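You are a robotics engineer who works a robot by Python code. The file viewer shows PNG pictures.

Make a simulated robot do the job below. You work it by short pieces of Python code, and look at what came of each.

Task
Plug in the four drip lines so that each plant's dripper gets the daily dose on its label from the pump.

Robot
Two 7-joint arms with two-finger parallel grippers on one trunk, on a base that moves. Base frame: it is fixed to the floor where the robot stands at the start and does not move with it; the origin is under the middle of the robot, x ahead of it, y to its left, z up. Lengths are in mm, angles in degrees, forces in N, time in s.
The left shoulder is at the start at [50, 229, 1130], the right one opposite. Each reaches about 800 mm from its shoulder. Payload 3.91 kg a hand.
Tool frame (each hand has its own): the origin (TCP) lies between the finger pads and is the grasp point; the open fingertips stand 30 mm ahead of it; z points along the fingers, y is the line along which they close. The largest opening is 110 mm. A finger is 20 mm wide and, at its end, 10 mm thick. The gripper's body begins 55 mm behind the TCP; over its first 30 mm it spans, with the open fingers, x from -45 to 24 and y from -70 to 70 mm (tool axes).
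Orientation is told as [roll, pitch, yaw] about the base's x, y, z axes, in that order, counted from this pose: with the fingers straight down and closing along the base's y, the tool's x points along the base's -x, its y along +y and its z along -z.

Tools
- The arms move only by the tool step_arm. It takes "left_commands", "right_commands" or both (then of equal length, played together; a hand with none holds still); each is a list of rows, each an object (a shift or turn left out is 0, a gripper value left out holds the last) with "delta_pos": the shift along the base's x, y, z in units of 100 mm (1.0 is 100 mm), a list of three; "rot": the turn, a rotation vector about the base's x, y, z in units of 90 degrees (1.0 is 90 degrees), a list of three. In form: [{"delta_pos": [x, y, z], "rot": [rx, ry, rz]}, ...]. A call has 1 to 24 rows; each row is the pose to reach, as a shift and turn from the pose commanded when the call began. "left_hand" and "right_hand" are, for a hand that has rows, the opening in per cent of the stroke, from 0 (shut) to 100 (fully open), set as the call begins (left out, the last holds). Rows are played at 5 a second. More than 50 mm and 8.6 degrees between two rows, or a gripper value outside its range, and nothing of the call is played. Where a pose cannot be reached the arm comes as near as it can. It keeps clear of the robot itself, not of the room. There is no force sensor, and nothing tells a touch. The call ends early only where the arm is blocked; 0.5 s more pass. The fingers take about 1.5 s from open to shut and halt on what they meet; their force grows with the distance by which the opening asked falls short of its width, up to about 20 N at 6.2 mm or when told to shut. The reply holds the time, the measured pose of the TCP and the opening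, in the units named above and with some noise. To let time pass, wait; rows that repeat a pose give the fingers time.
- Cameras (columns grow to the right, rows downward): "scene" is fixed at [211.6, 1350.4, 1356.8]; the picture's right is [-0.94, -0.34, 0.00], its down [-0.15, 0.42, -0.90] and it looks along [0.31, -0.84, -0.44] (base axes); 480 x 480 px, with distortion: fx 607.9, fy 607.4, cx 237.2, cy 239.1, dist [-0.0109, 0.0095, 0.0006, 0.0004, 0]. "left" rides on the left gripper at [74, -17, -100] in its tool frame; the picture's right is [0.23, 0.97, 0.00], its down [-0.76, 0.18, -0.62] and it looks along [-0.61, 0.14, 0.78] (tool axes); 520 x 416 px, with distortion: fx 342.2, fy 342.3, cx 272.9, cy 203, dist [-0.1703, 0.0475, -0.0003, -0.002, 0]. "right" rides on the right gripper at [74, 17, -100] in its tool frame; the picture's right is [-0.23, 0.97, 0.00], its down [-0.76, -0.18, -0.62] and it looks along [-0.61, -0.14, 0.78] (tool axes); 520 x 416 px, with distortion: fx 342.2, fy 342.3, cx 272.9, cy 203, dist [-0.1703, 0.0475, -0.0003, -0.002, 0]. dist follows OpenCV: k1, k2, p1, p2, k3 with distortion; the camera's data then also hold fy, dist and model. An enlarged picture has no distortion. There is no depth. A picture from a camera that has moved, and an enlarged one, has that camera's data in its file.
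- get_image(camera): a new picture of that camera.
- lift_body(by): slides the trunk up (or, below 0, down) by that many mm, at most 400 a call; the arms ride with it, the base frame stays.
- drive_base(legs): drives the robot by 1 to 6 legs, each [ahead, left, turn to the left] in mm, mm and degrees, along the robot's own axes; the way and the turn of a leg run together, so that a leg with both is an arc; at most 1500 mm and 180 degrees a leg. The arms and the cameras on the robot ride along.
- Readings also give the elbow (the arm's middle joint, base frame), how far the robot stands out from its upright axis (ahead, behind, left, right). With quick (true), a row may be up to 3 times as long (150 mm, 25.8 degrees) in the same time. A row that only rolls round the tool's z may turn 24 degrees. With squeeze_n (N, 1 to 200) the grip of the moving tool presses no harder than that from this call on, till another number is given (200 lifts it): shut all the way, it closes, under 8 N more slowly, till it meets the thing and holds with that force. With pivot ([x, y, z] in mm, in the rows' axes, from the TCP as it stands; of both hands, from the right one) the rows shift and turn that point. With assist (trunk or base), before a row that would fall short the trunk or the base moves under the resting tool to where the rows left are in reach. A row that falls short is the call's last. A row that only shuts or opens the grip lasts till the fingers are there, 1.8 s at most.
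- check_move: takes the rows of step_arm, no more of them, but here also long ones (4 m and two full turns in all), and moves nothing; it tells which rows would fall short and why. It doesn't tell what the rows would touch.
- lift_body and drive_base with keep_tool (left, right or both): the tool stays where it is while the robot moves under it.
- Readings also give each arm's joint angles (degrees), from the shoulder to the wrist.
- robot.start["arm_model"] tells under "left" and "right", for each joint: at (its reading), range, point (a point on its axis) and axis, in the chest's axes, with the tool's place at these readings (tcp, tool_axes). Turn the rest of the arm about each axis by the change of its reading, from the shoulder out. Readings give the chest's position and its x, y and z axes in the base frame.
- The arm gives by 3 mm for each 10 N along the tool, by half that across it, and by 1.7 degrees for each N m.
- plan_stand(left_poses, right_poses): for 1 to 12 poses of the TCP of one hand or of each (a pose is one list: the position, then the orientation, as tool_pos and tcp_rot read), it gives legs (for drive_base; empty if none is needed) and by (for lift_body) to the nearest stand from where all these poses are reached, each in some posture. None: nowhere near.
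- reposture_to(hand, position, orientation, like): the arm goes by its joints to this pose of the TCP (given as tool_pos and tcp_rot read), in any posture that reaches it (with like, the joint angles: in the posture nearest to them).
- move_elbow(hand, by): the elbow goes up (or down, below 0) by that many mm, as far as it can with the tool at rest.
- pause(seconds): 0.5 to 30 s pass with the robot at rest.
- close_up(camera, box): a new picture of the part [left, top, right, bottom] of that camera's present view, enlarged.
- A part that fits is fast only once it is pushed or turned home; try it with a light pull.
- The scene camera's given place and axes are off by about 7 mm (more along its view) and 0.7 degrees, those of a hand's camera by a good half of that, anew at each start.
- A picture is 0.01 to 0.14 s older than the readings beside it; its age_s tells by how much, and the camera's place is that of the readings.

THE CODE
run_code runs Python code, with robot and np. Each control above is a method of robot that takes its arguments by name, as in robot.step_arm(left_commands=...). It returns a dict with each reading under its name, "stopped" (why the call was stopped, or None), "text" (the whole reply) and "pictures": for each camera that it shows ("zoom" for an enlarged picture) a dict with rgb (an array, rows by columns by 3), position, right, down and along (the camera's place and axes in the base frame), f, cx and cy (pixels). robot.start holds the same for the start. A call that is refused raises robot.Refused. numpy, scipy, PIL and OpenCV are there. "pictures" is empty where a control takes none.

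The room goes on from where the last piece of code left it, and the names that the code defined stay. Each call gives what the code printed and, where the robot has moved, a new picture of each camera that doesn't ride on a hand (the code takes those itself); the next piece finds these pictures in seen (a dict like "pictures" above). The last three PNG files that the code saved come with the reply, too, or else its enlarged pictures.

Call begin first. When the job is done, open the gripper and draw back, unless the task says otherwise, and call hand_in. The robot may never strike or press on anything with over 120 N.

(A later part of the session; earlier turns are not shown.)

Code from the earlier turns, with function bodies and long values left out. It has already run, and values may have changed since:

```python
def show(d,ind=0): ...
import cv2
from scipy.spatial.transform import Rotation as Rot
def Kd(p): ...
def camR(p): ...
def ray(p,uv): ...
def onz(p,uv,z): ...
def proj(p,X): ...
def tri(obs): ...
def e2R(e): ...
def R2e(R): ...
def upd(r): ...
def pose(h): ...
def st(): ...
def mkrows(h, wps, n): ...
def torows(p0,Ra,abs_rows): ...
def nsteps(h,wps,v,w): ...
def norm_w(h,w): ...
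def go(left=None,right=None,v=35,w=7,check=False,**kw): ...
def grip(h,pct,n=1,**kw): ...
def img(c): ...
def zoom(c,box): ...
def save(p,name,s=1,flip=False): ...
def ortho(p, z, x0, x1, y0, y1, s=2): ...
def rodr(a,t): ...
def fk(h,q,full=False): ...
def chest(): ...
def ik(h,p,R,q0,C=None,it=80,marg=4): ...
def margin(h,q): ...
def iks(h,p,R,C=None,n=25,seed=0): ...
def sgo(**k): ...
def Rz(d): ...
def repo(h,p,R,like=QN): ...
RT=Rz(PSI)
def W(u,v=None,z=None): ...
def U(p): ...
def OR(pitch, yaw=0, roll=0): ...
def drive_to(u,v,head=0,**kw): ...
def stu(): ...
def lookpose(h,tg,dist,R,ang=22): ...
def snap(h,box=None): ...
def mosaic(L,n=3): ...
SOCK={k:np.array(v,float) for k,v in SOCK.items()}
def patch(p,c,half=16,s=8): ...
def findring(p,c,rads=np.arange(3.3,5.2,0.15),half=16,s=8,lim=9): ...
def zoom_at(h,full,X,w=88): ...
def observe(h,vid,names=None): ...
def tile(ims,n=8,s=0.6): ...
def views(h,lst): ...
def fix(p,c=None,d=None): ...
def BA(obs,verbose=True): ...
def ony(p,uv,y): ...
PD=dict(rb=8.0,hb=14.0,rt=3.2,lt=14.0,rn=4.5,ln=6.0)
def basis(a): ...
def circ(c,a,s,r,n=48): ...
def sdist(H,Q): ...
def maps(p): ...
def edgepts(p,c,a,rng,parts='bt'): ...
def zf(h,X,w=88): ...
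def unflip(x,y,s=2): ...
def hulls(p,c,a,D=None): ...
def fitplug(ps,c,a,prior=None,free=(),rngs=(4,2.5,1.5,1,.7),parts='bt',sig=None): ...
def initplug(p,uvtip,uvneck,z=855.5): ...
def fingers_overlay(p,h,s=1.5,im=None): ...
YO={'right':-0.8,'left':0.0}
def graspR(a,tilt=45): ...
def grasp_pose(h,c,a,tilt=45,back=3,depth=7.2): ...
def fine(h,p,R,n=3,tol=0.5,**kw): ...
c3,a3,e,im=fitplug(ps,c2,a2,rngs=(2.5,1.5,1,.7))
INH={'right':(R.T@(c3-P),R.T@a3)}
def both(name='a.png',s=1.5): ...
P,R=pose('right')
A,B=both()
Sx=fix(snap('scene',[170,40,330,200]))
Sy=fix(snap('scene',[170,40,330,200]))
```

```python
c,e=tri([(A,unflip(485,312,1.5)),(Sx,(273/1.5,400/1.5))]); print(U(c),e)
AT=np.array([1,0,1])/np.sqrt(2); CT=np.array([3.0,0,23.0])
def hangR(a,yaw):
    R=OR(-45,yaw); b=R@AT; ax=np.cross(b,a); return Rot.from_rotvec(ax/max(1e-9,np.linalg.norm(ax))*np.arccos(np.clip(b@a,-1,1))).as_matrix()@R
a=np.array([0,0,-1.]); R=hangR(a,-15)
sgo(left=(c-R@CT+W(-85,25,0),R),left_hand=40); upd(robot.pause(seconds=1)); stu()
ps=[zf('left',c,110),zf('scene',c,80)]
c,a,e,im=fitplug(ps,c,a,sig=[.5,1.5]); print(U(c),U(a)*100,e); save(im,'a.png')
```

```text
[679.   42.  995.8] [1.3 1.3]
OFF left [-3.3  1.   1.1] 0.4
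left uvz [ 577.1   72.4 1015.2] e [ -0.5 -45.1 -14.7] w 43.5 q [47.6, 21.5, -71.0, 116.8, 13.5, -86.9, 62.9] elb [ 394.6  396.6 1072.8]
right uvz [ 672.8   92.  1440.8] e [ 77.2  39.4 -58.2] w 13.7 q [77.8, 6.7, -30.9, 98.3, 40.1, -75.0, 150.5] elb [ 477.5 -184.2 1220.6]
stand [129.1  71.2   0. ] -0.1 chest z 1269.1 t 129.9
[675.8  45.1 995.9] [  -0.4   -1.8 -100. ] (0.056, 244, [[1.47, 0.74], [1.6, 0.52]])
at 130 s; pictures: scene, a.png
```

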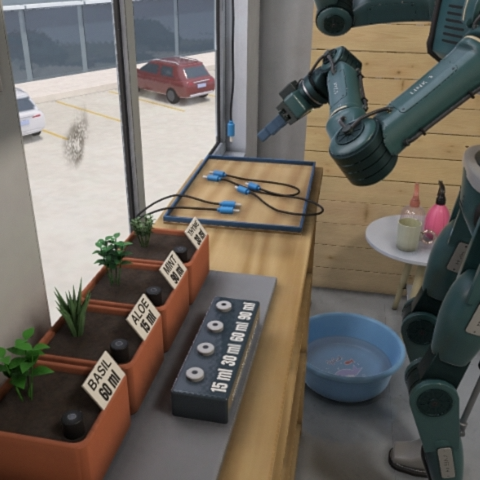

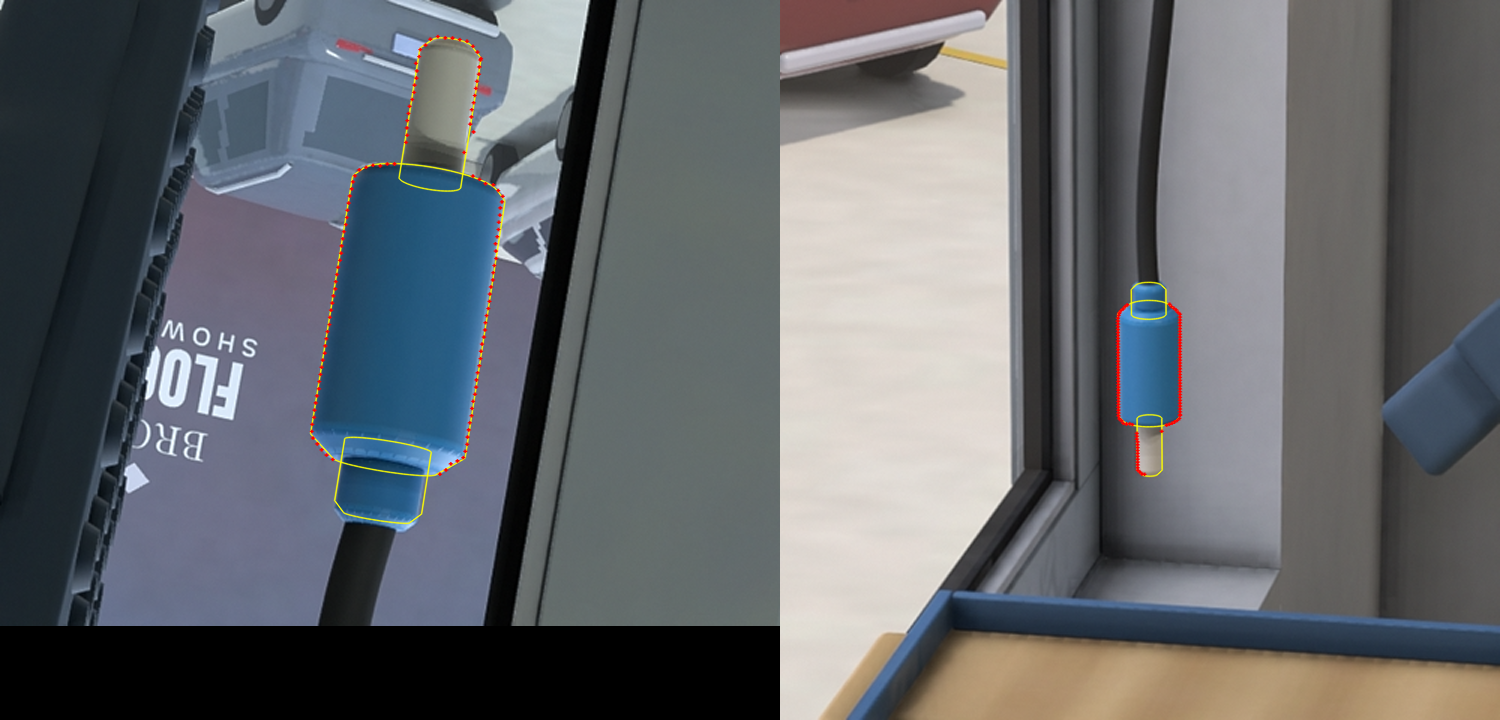

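```python
c,a,e,im=fitplug(ps,c,a,sig=[.02,2],rngs=(2.5,1.5,1,.7)); print(U(c),U(a)*100,e)
R=hangR(a,-15); sgo(left=(c-R@CT,R),v=15); upd(robot.pause(seconds=0.7))
ps=[zf('left',c,170),zf('scene',c,80)]
c,a,e,im=fitplug(ps,c,a,sig=[.02,2]); print(U(c),U(a)*100,e); P,R=pose('left'); print('in tool',R.T@(c-P),R.T@a*100)
save(im,'a.png'); z=zf('left',c,300); save(fingers_overlay(z,'left'),'b.png')
```

```text
[675.4  43.6 995.4] [  -0.4   -1.7 -100. ] (0.059, 244, [[0.0, 0.0], [2.31, 0.54]])
[679.8  43.5 993. ] [  -1.1   -1.4 -100. ] (0.047, 189, [[0.0, 0.0], [-1.76, 2.51]])
in tool [ 3.3  0.9 27. ] [71.6 -0.3 69.8]
at 132 s; pictures: scene, a.png, b.png
```

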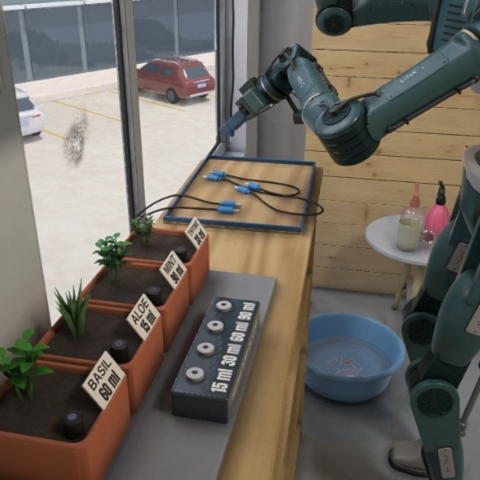

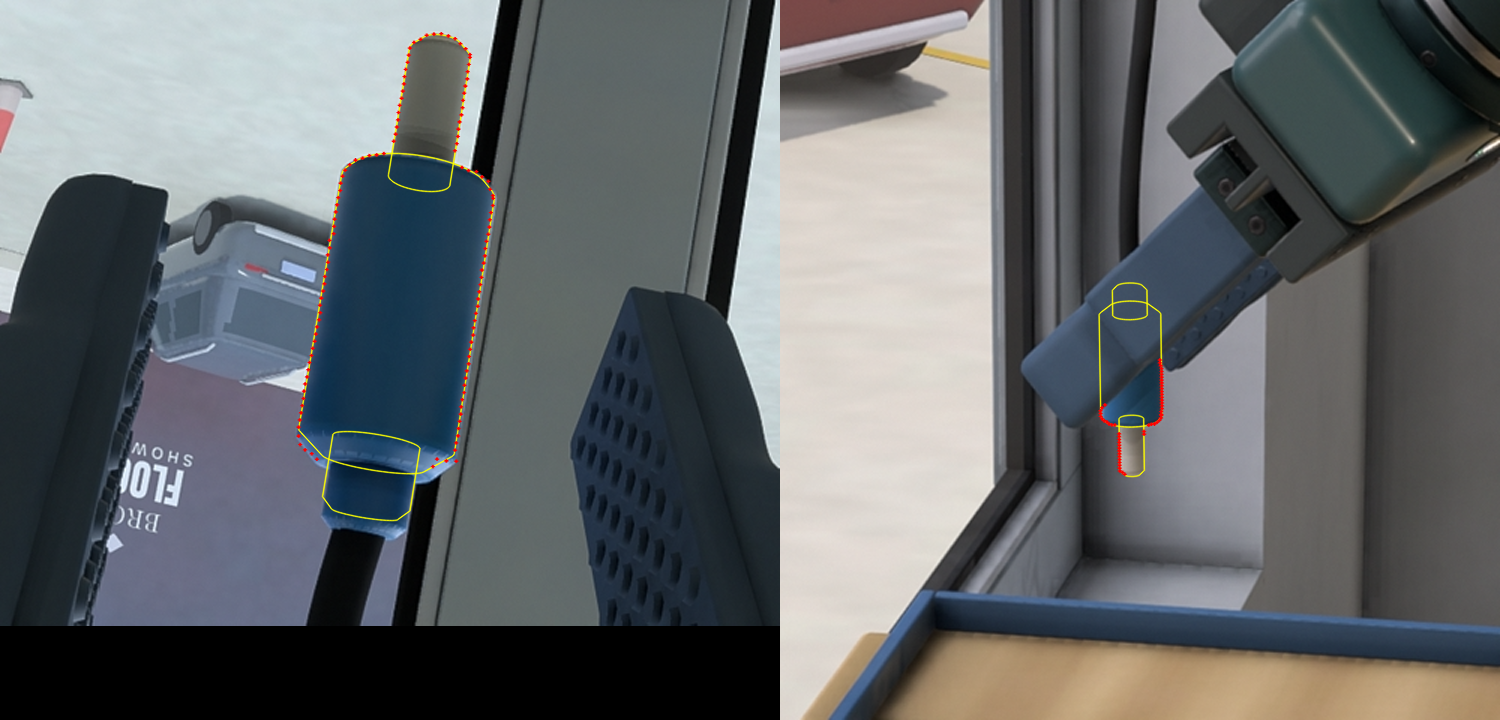

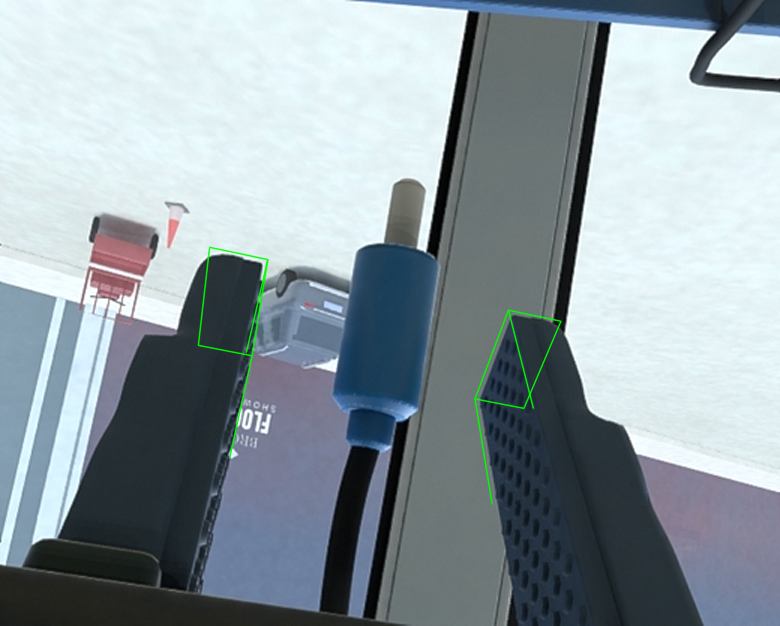

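```python
def fitplug(ps,c,a,prior=None,free=(),rngs=(4,2.5,1.5,1.5,1,.7),parts='bt',sig=None):
    c=np.array(c,float); a=np.array(a,float); a/=np.linalg.norm(a); n=len(ps); sh=np.zeros((n,2)); sig=np.array(sig if sig is not None else [0.5]*n)
    def shp(p,s):
        q=dict(p); q['position']=p['position']+p['right']*s[0]+p['down']*s[1]; return q
    for rng in rngs:
        E=[edgepts(shp(p,s),c,a,rng,parts) for p,s in zip(ps,sh)]; e1,e2=basis(a)
        def un(x):
            aa=a+x[3]*e1/20+x[4]*e2/20; D=dict(PD); D.update({k:PD[k]+x[5+2*n+i] for i,k in enumerate(free)}); return c+x[:3],aa/np.linalg.norm(aa),D,sh+x[5:5+2*n].reshape(n,2)
        def res(x):
            cc,aa,D,ss=un(x); r=[]
            for p,e,s in zip(ps,E,ss):
                Hs=hulls(shp(p,s),cc,aa,D); sc=p['f']/np.dot(cc-p['position'],p['along'])
                for k in e:
                    if len(e[k]): r.append(sdist(Hs[k],e[k])/sc)
            r=np.concatenate(r); res.n=len(r); r=[r,(ss/sig[:,None]).ravel()*0.15]
            if prior: r.append(0.15*np.array(prior(cc,aa)))
            return np.concatenate(r)
        x=np.zeros(5+2*n+len(free))
        for it in range(5):
            r0=res(x); J=np.array([(res(x+0.03*e)-r0)/0.03 for e in np.eye(len(x))]).T; w=np.ones(len(r0)); fs=rng/3 if it<3 else rng/4
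            w[:res.n]=1/(1+(r0[:res.n]/fs)**2); dx=-np.linalg.solve(J.T@(J*w[:,None])+1e-3*np.eye(len(x)),J.T@(w*r0)); x+=dx
            if np.abs(dx).max()<0.01: break
        r0=res(x)[:res.n]; c,a,D,sh=un(x)
        if free: PD.update(D)
    ims=[]
    for p,e,s_ in zip(ps,E,sh):
        im=cv2.resize(p['rgb'],None,fx=1.5,fy=1.5,interpolation=cv2.INTER_CUBIC)
        for H in hulls(shp(p,s_),c,a).values(): cv2.polylines(im,[((H*1.5+.25)*16).astype('i4')],True,(255,255,0),1,cv2.LINE_AA,4)
        for k in e:
            for q in e[k]: cv2.circle(im,tuple(((q*1.5+.25)*16).astype(int).tolist()),20,(255,0,0),-1,cv2.LINE_AA,4)
        ims.append(im)
    hh=max(i.shape[0] for i in ims); ims=[np.pad(i,((0,hh-i.shape[0]),(0,0),(0,0))) for i in ims]
    return c,a,(round(float(np.median(np.abs(r0))),3),len(r0),np.round(sh,2).tolist()),np.hstack(ims)
c,a,e,im=fitplug(ps,c,a,sig=[.02,2]); print(U(c),U(a)*100,e); P,R=pose('left'); print('in tool',R.T@(c-P),R.T@a*100); save(im,'a.png')
c_,a_,e,im=fitplug(ps[:1],c,a,sig=[.02]); print(U(c_),U(a_)*100,e)
```

```text
[680.   43.4 992.9] [  -1.2   -1.4 -100. ] (0.046, 189, [[-0.0, 0.0], [-1.91, 2.55]])
in tool [ 3.2  1.  27.1] [71.7 -0.3 69.8]
[680.   43.4 993. ] [  -2.1   -1.3 -100. ] (0.05, 134, [[-0.0, 0.0]])
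at 132 s; pictures: a.png
```

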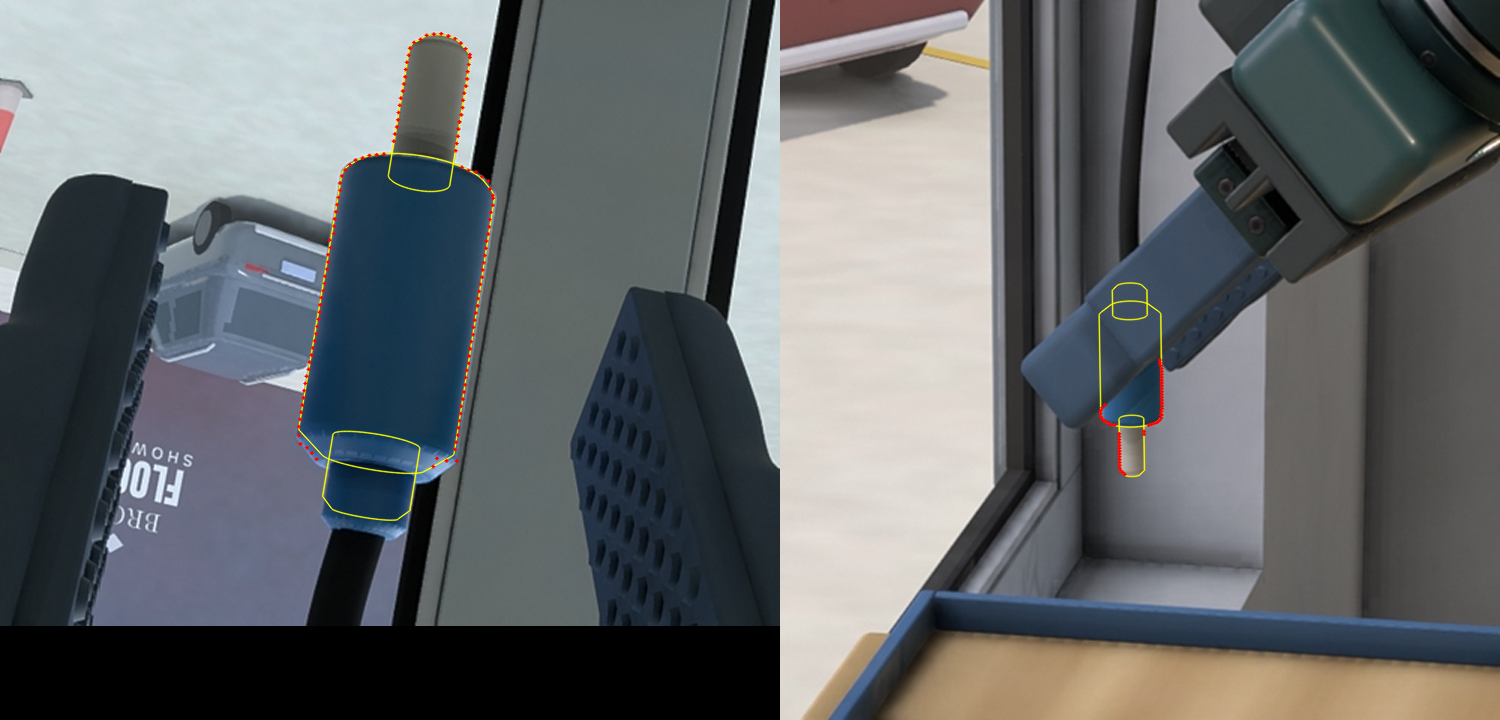

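```python
def fitplug(ps,c,a,prior=None,free=(),rngs=(4,2.5,1.5,1.5,1,.7),parts='bt',sig=None):
    c=np.array(c,float); a=np.array(a,float); a/=np.linalg.norm(a); n=len(ps); sh=np.zeros((n,4)); sig=np.array(sig if sig is not None else [0.5]*n)
    SG=np.c_[sig,sig,np.full(n,.3),np.full(n,.3)]
    def shp(p,s):
        q=dict(p); q['position']=p['position']+p['right']*s[0]+p['down']*s[1]; return q
    for rng in rngs:
        E=[edgepts(shp(p,s),c,a,rng,parts) for p,s in zip(ps,sh)]; e1,e2=basis(a)
        def un(x):
            aa=a+x[3]*e1/20+x[4]*e2/20; D=dict(PD); D.update({k:PD[k]+x[5+4*n+i] for i,k in enumerate(free)}); return c+x[:3],aa/np.linalg.norm(aa),D,sh+x[5:5+4*n].reshape(n,4)
        def res(x):
            cc,aa,D,ss=un(x); r=[]
            for p,e,s in zip(ps,E,ss):
                Hs=hulls(shp(p,s),cc,aa,D); sc=p['f']/np.dot(cc-p['position'],p['along'])
                for k in e:
                    if len(e[k]): r.append(sdist(Hs[k],e[k])/sc-s[2 if k=='b' else 3])
            r=np.concatenate(r); res.n=len(r); r=[r,(ss/SG).ravel()*0.3]
            if prior: r.append(0.3*np.array(prior(cc,aa)))
            return np.concatenate(r)
        x=np.zeros(5+4*n+len(free))
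        for it in range(5):
            r0=res(x); J=np.array([(res(x+0.03*e)-r0)/0.03 for e in np.eye(len(x))]).T; w=np.ones(len(r0)); fs=rng/3 if it<3 else rng/4
            w[:res.n]=1/(1+(r0[:res.n]/fs)**2); H_=J.T@(J*w[:,None])+1e-3*np.eye(len(x))
            if rng>2:
                for i in range(n): H_[7+4*i,7+4*i]+=1e3; H_[8+4*i,8+4*i]+=1e3
            dx=-np.linalg.solve(H_,J.T@(w*r0)); x+=dx
            if np.abs(dx).max()<0.01: break
        r0=res(x)[:res.n]; c,a,D,sh=un(x)
        if free: PD.update(D)
    ims=[]
    for p,e,s_ in zip(ps,E,sh):
        im=cv2.resize(p['rgb'],None,fx=1.5,fy=1.5,interpolation=cv2.INTER_CUBIC)
        for H in hulls(shp(p,s_),c,a).values(): cv2.polylines(im,[((H*1.5+.25)*16).astype('i4')],True,(255,255,0),1,cv2.LINE_AA,4)
        for k in e:
            for q in e[k]: cv2.circle(im,tuple(((q*1.5+.25)*16).astype(int).tolist()),20,(255,0,0),-1,cv2.LINE_AA,4)
        ims.append(im)
    hh=max(i.shape[0] for i in ims); ims=[np.pad(i,((0,hh-i.shape[0]),(0,0),(0,0))) for i in ims]
    return c,a,(round(float(np.median(np.abs(r0))),3),len(r0),np.round(sh,2).tolist()),np.hstack(ims)
c,a,e,im=fitplug(ps,c,a,sig=[.02,1.5]); print(U(c),U(a)*100,e); P,R=pose('left'); print('in tool',R.T@(c-P),R.T@a*100); save(im,'a.png')
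c_,a_,e,im=fitplug(ps[:1],c,a,sig=[.02]); print(U(c_),U(a_)*100,e)
```

```text
[676.9  43.9 994.1] [  -0.4   -1.5 -100. ] (0.049, 189, [[-0.0, 0.0, -0.18, -0.09], [0.9, 1.59, -0.13, -0.09]])
in tool [ 4.5  0.6 24.1] [71.1 -0.2 70.4]
[670.9  44.7 996. ] [  7.5  -2.6 -99.7] (0.038, 108, [[-0.0, 0.0, -0.48, -0.16]])
at 132 s; pictures: a.png
```

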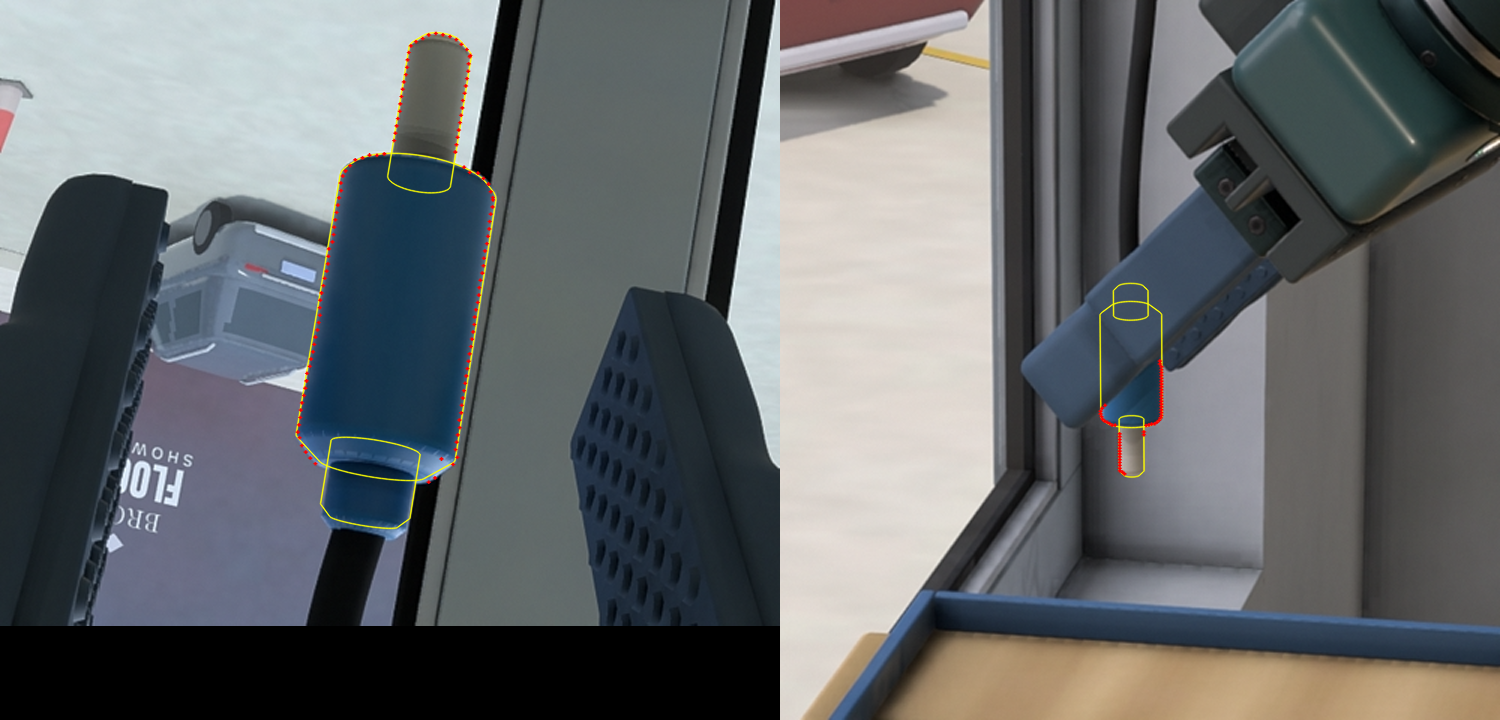

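```python
P,R=pose('left'); go(left=(P+[0,0,-1.5],R)); grip('left',0,n=4); stu()
ps=[zf('left',c,170),zf('scene',c,80)]
c,a,e,im=fitplug(ps,c,a,sig=[.02,1.5]); P,R=pose('left'); INH['left']=(R.T@(c-P),R.T@a); print(INH,e); save(im,'a.png')
go(left=[(W(640,80,1050),OR(-45,-15)),(W(640,150,1090),OR(-45,-15)),(W(640,150,1090),OR(-45,-15))],right=[(W(670,40,1370),OR(-75,35,110)),(W(660,-40,1230),OR(-60,25,60)),(W(640,-60,1090),OR(-45,15,0))],check=True)
```

```text
left uvz [ 664.5   47.8 1012.6] e [ -1.2 -45.  -14.2] w 13.7 q [53.2, 14.4, -68.2, 96.1, 18.4, -75.8, 56.4] elb [ 421.5  356.2 1094.2]
right uvz [ 672.8   92.  1440.8] e [ 77.2  39.4 -58.2] w 13.7 q [77.7, 6.7, -30.9, 98.4, 40.0, -75.0, 150.5] elb [ 477.5 -184.2 1220.6]
stand [129.1  71.2   0. ] -0.1 chest z 1269.0 t 134.1
{'right': (array([-3.9, -0.5, 25.7]), array([ 0.7, -0. ,  0.7])), 'left': (array([ 2.5, -0.8, 22.8]), array([0.7, 0.1, 0.7]))} (0.113, 127, [[-0.0, 0.0, -0.31, 0.62], [-0.29, 0.53, -0.06, -0.06]])
every row is in reach
at 134 s; pictures: scene, a.png
```

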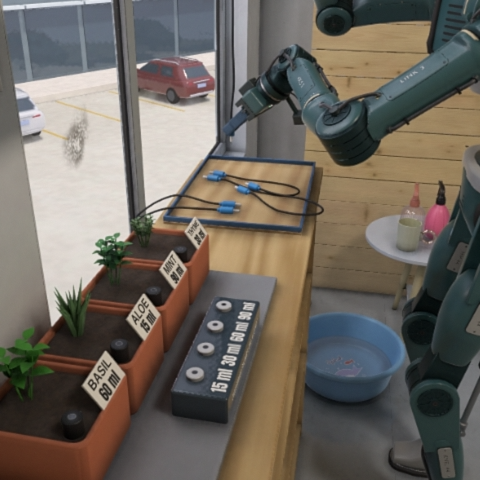

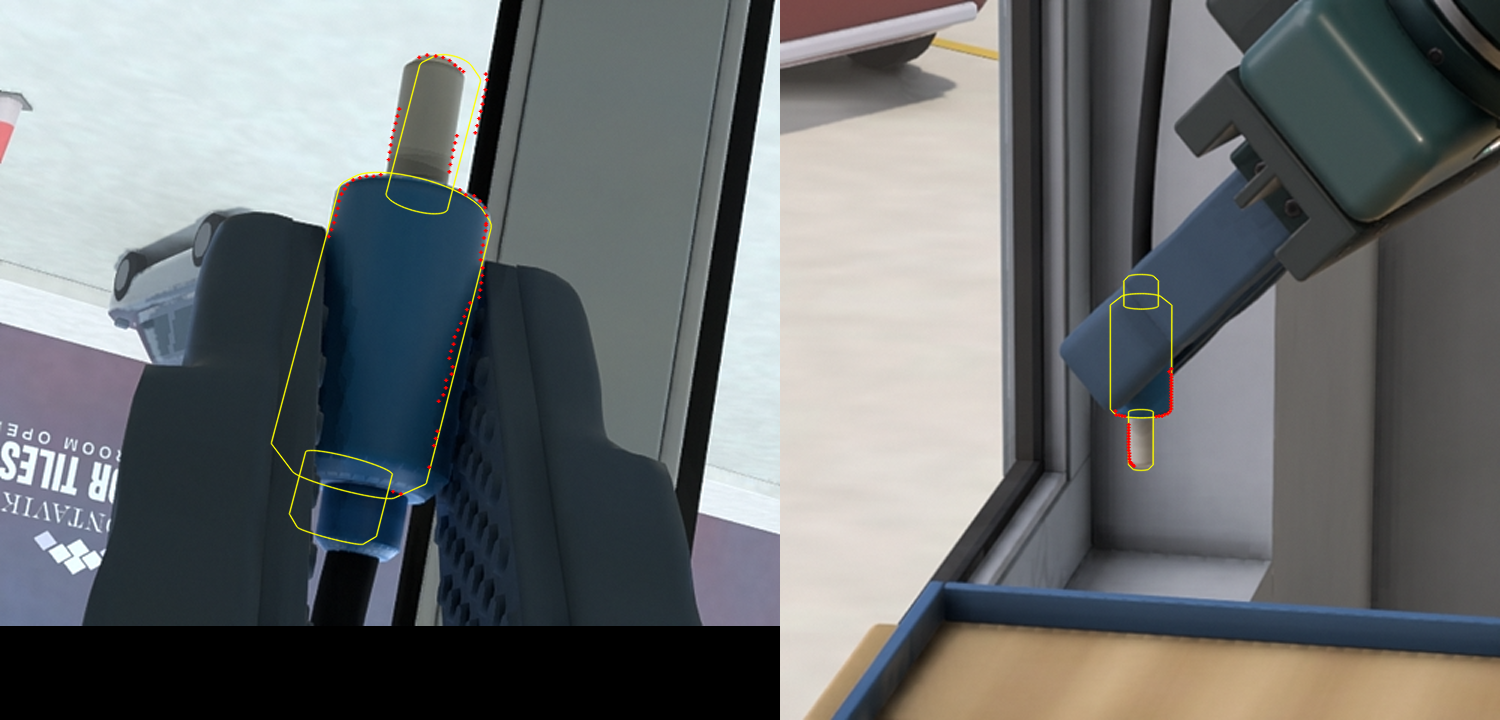

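```python
INH['left']=(np.array([3.5,0,23.]),AT.copy())
go(left=[(W(640,80,1050),OR(-45,-15)),(W(640,150,1090),OR(-45,-15)),(W(640,170,1090),OR(-45,-15))],right=[(W(670,40,1370),OR(-75,35,110)),(W(660,-40,1230),OR(-60,25,60)),(W(640,-40,1090),OR(-45,15,0))],v=25,w=6); stu()
both(); save(snap('scene',[130,0,370,240]),'b.png',1.6)
```

```text
left uvz [ 640.6  171.4 1090.3] e [ -0.3 -45.2 -14.9] w 13.6 q [55.1, 35.8, -58.4, 117.1, 32.7, -81.4, 50.8] elb [ 394.5  466.1 1131.6]
right uvz [ 638.8  -38.9 1090.2] e [ -0.1 -45.   15.3] w 13.7 q [65.9, 41.5, -71.1, 118.0, 37.3, -75.5, 58.5] elb [ 399.8 -351.9 1177.2]
stand [129.1  71.2   0. ] -0.1 chest z 1269.8 t 139.1
at 139 s; pictures: scene, a.png, b.png
```

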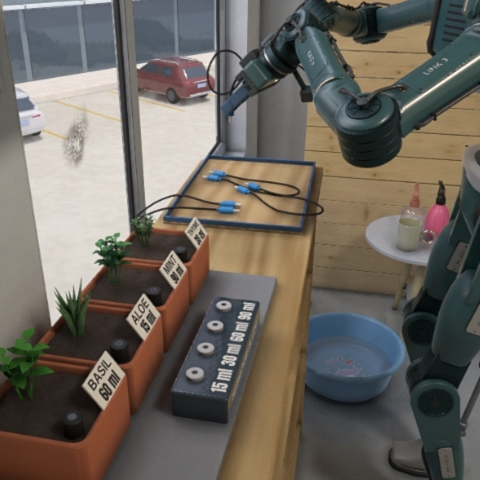

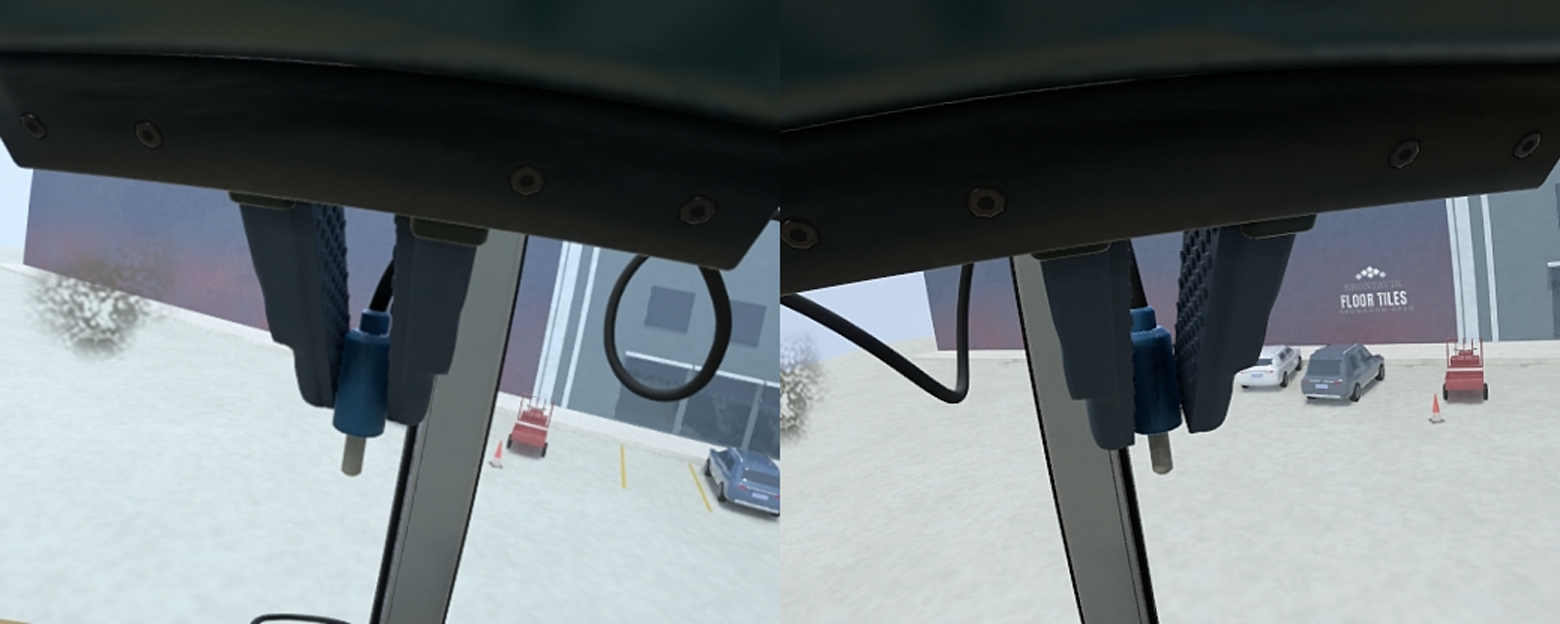

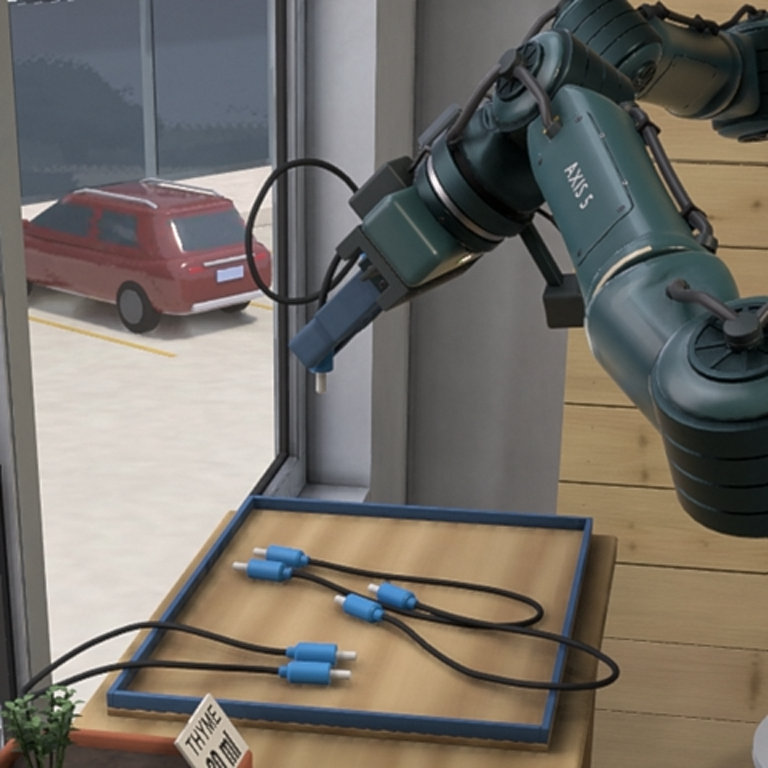

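```python
def minrot(a,b):
    ax=np.cross(a,b); n=np.linalg.norm(ax); return Rot.from_rotvec(ax/max(n,1e-9)*np.arctan2(n,a@b)).as_matrix()
def twist(Rr1,Rl1,Rr2,Rl2):
    m=minrot(-Rr1@AT,np.array([0,0,-1.]))@Rr1[:,1]; mL=Rl1.T@m
    m2=Rot.from_rotvec(np.pi*RT[:,0]).as_matrix()@Rr2[:,1]; m3=Rl2@mL
    return np.degrees(np.arctan2(np.cross(m2,m3)[2],m2@m3))
print(twist(OR(-80,40,130),OR(-45,-15),OR(-45,15),OR(-45,-15)),twist(OR(-80,40,130),OR(-45,-15),OR(-45,35),OR(-45,-15)))
drive_to(20,70); drive_to(20,660); stu()
both(); save(snap('scene',[40,60,400,420]),'b.png',1.6)
```

```text
37.03368823049076 57.03368823049076
stand [14.8 68.1  0. ] 0.09999999999999964
stand [ 23.9 662.5   0. ] -0.6999999999999993
left uvz [ 543.5  755.  1089.7] e [ -0.5 -45.2 -15.8] w 13.6 q [55.1, 35.8, -58.4, 117.1, 32.7, -81.4, 50.8] elb [ 301.1 1050.5 1129.1]
right uvz [ 537.4  543.2 1091. ] e [  0.1 -45.   14. ] w 13.7 q [65.9, 41.5, -71.0, 118.0, 37.4, -75.4, 58.6] elb [ 296.   238.  1176.4]
stand [ 23.9 662.5   0. ] -0.7 chest z 1269.7 t 146.9
at 147 s; pictures: scene, a.png, b.png
```

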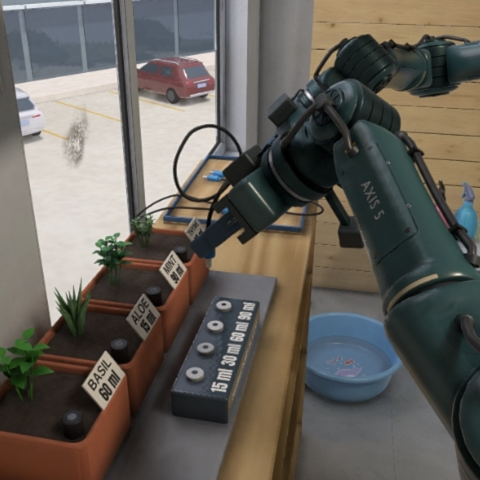

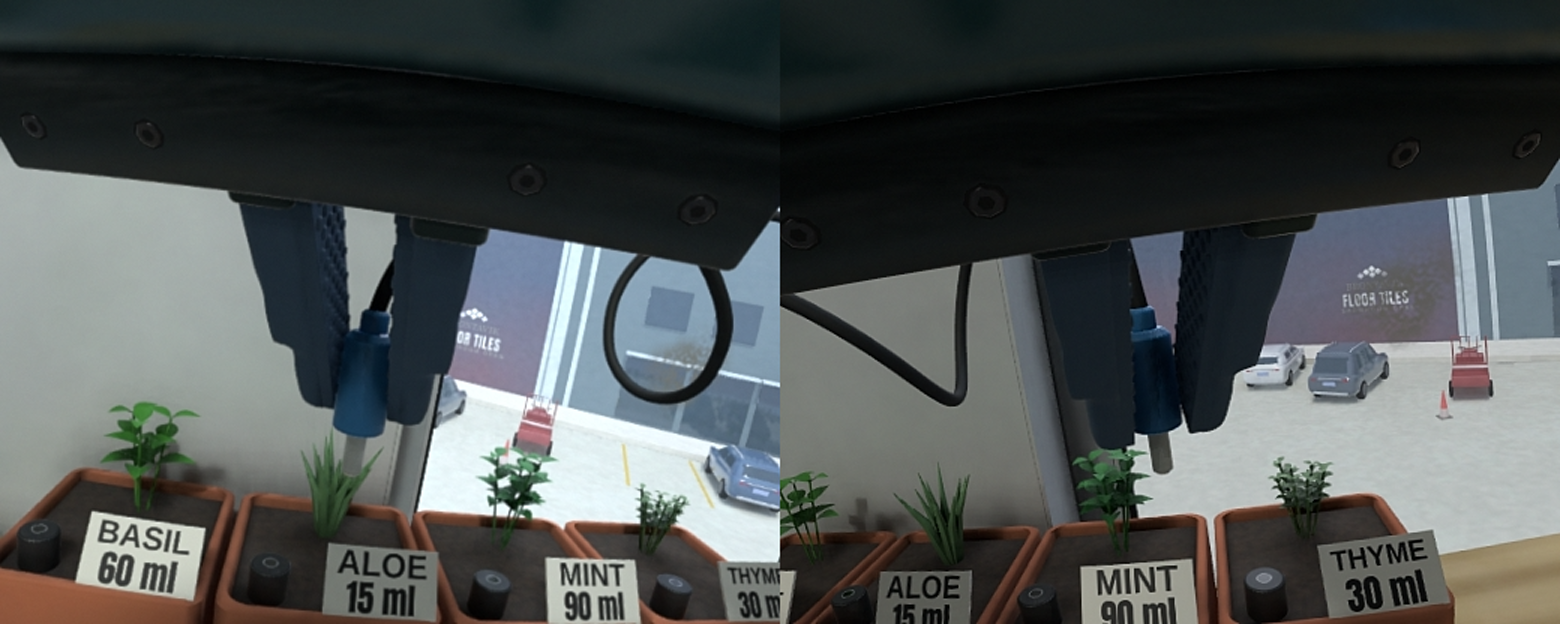

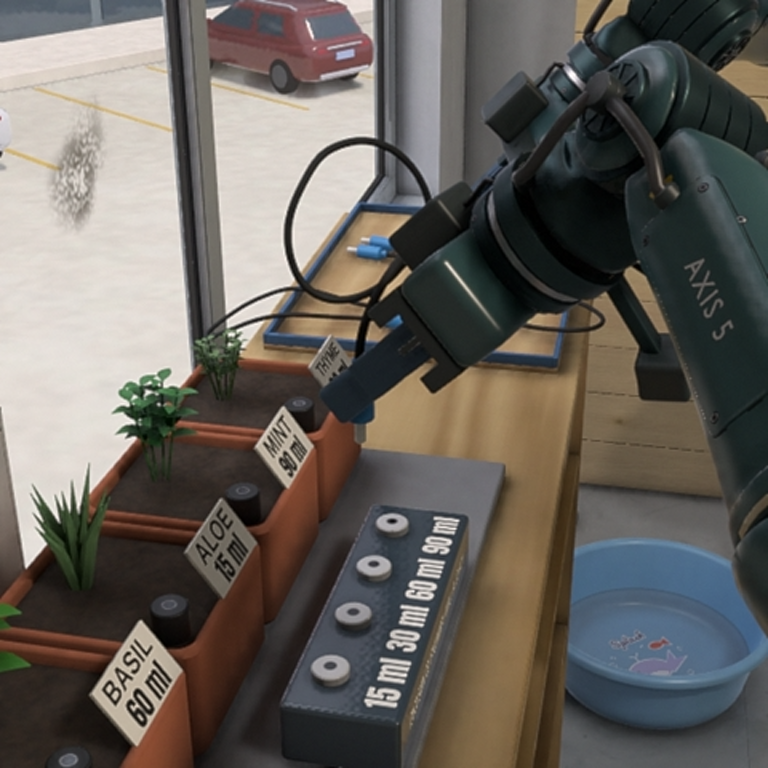

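```python
DN=np.array([0,0,-1.]); LT=PD['hb']+PD['lt']
def plugpose(h,tip,yaw):
    ct,at=INH[h]; R=OR(-45,yaw); R=minrot(R@at,DN)@R; return np.array(tip)-R@(ct+at*LT),R
def plugnow(h):
    P,R=pose(h); ct,at=INH[h]; return P+R@ct,R@at
INH['right']=(np.array([-3.9,-0.5,25.7]),AT.copy())
s=W(SOCK['aloe'])
sgo(left=[plugpose('left',s+W(-30,0,70),-12),plugpose('left',s+[0,0,25],-12)],right=[(W(570,545,1070),OR(-45,20)),(W(580,550,1050),OR(-45,25))],v=20); upd(robot.pause(seconds=1)); stu()
both(); save(snap('scene',[20,180,260,420]),'b.png',1.6)
```

```text
left uvz [ 649.6  769.7 1013.4] e [  0.  -45.2 -12.2] w 13.6 q [53.7, 28.0, -59.7, 88.4, 28.5, -63.5, 42.9] elb [ 315.8 1016.3 1112.5]
right uvz [ 582.1  549.3 1049.4] e [ -0.  -44.8  24.8] w 13.7 q [63.8, 40.1, -72.7, 105.3, 42.4, -59.2, 42.3] elb [ 293.6  240.8 1166.6]
stand [ 23.9 662.4   0. ] -0.7 chest z 1270.8 t 150.5
at 151 s; pictures: scene, a.png, b.png
```

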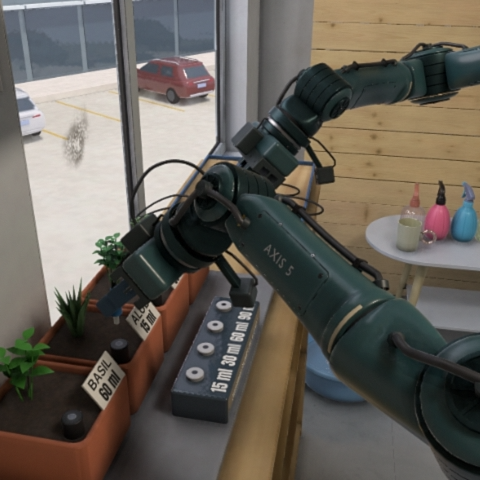

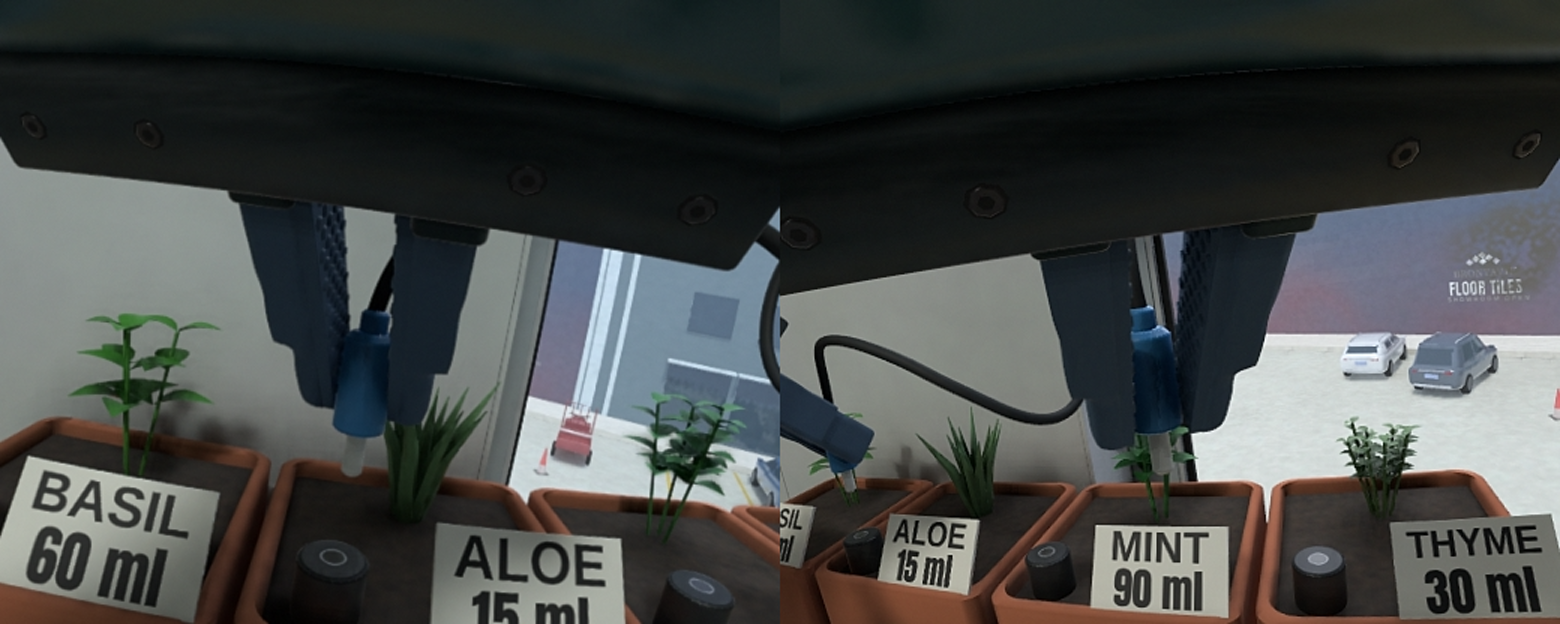

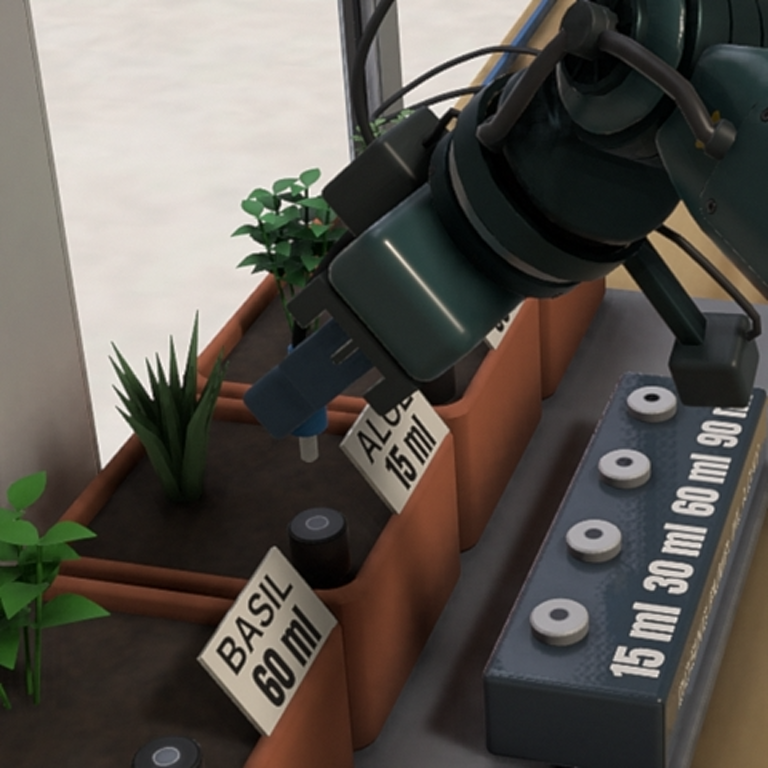

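```python
def anchor(p,k,lim=5):
    uv,X,sc,r,out=findring(p,SOCK[k],lim=lim); o,v=ray(p,uv); d=W(SOCK[k])-o; d=d-v*(d@v)
    q=dict(p); ok=sc>0.55
    if ok: q['position']=p['position']+d
    return q,ok,sc,d
def measure(h,k,cams,update=True,rngs=(2.5,1.5,1,.7,.5),name='a.png',anch=True,ya=True):
    c,a=plugnow(h); s=W(SOCK[k]); P,R=pose(h); ps=[]; sig=[]; tip=c+a*LT
    for cam in cams:
        full=fix(snap(cam)); top=c-a*(18 if cam==h else 5); bot=s-[0,0,8] if anch and tip[2]-s[2]>-3 else tip
        uv=proj(full,np.array([top,bot])); dist=np.dot(c-full['position'],full['along']); ext=np.abs(uv[0]-uv[1])+full['f']/dist*16
        Hh,Ww=full['rgb'].shape[:2]; w=max(ext[0],ext[1]*Ww/Hh,Ww/6)
        p=zf(cam,(top+bot)/2,w); ok=False
        if anch: p,ok,sc,d=anchor(p,k); print('  ',cam,'ring',round(float(sc),2),U(d))
        ps.append(p); sig.append(0.05 if ok else 0.7)
    pr=lambda cc,aa:[(R[:,1]@aa)/0.006,(R[:,1]@(cc-P)-YO[h])/1.0] if ya else [0.]
    c,a,e,im=fitplug(ps,c,a,prior=pr,sig=sig,rngs=rngs); tip=c+a*LT
    print(h,k,'tip-socket uvz',np.round(U(tip-s),2).tolist(),'tilt deg',np.degrees(U(a)[:2]),'in tool',R.T@(c-P),np.degrees(np.arctan2((R.T@a)[0],(R.T@a)[2])).round(1),e)
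    if update: INH[h]=(R.T@(c-P),R.T@a)
    if name: save(im if im.shape[1]<1700 else cv2.resize(im,None,fx=.72,fy=.72,interpolation=cv2.INTER_AREA),name)
    return c,a
measure('left','aloe',['left','scene','right']);
```

```text
left ring 0.88 [-0.6 -0.1 -0.9]
   scene ring 0.86 [-0. -0. -0.]
   right ring 0.83 [ 0.4 -0.1  0.4]
left aloe tip-socket uvz [1.02, -1.22, 27.28] tilt deg [ 0.3 -0.3] in tool [ 3.   0.9 22.6] 44.9 (0.06, 165, [[-0.02, -0.01, 0.01, -0.06], [-0.03, -0.01, -0.1, 0.03], [0.02, -0.01, 0.08, 0.01]])
at 151 s; pictures: a.png
```

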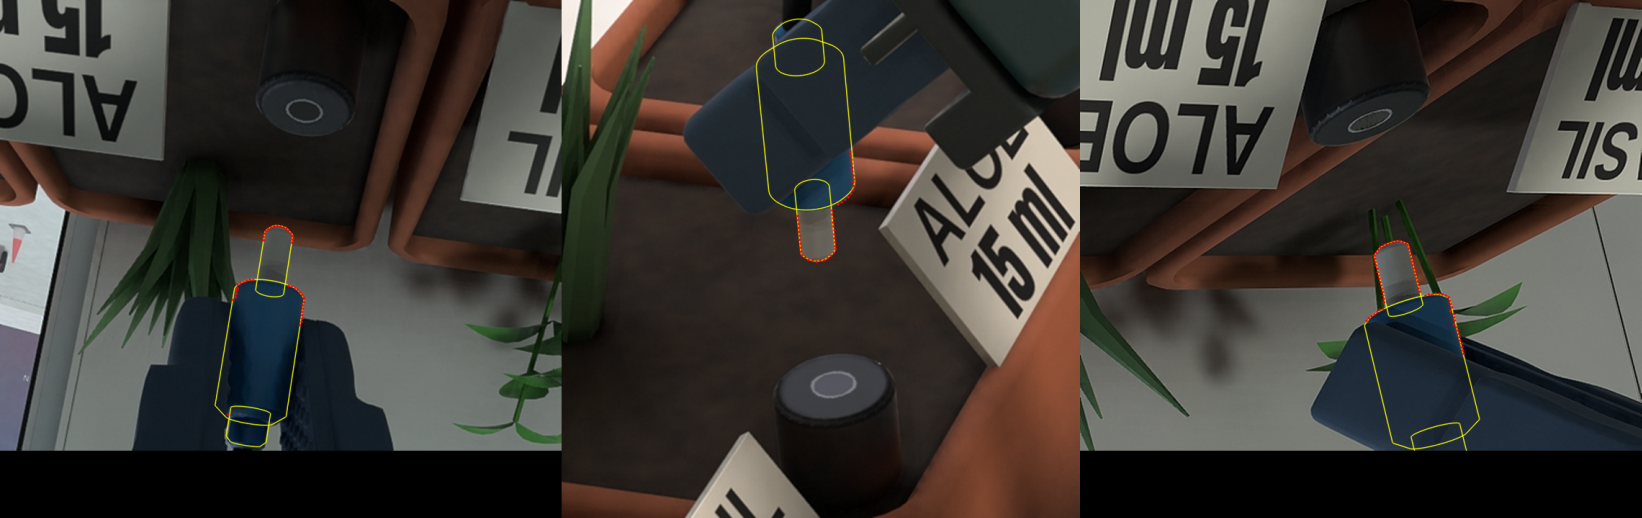

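```python
def rel(h,d,n=None,hold=1,**kw):
    d=np.array(d,float); n=n or max(1,int(np.ceil(np.linalg.norm(d)/4)))
    rows=[{'delta_pos':[float(x) for x in d*(i+1)/n/100]} for i in range(n)]; rows+=[rows[-1]]*hold
    return upd(robot.step_arm(**{h+'_commands':rows},**kw))
c,a=plugnow('left'); rel('left',s+[0,0,5]-(c+a*LT)); upd(robot.pause(seconds=0.5))
c,a=measure('left','aloe',['left','scene','right']); stu()
```

```text
left ring 0.83 [ 0.   0.5 -0.1]
   scene ring 0.85 [-0. -0. -0.]
   right ring 0.83 [ 0.3 -0.1  0.4]
left aloe tip-socket uvz [0.85, -0.05, 4.53] tilt deg [ 0.2 -0.2] in tool [ 2.2  0.3 22.5] 45.0 (0.048, 185, [[0.0, -0.01, 0.03, 0.0], [-0.0, -0.01, -0.02, 0.03], [0.0, -0.0, 0.07, -0.0]])
left uvz [649.2 771.4 990. ] e [  0.  -45.2 -12.2] w 13.6 q [52.4, 28.0, -61.4, 86.5, 27.0, -60.2, 44.0] elb [ 309.5 1017.3 1106.6]
right uvz [ 582.1  549.4 1049.4] e [  0.  -44.8  25.1] w 13.7 q [63.7, 40.1, -72.7, 105.3, 42.3, -59.1, 42.3] elb [ 293.9  242.  1164.6]
stand [ 23.9 662.4   0. ] -0.7 chest z 1271.0 t 152.6
at 153 s; pictures: scene, a.png
```

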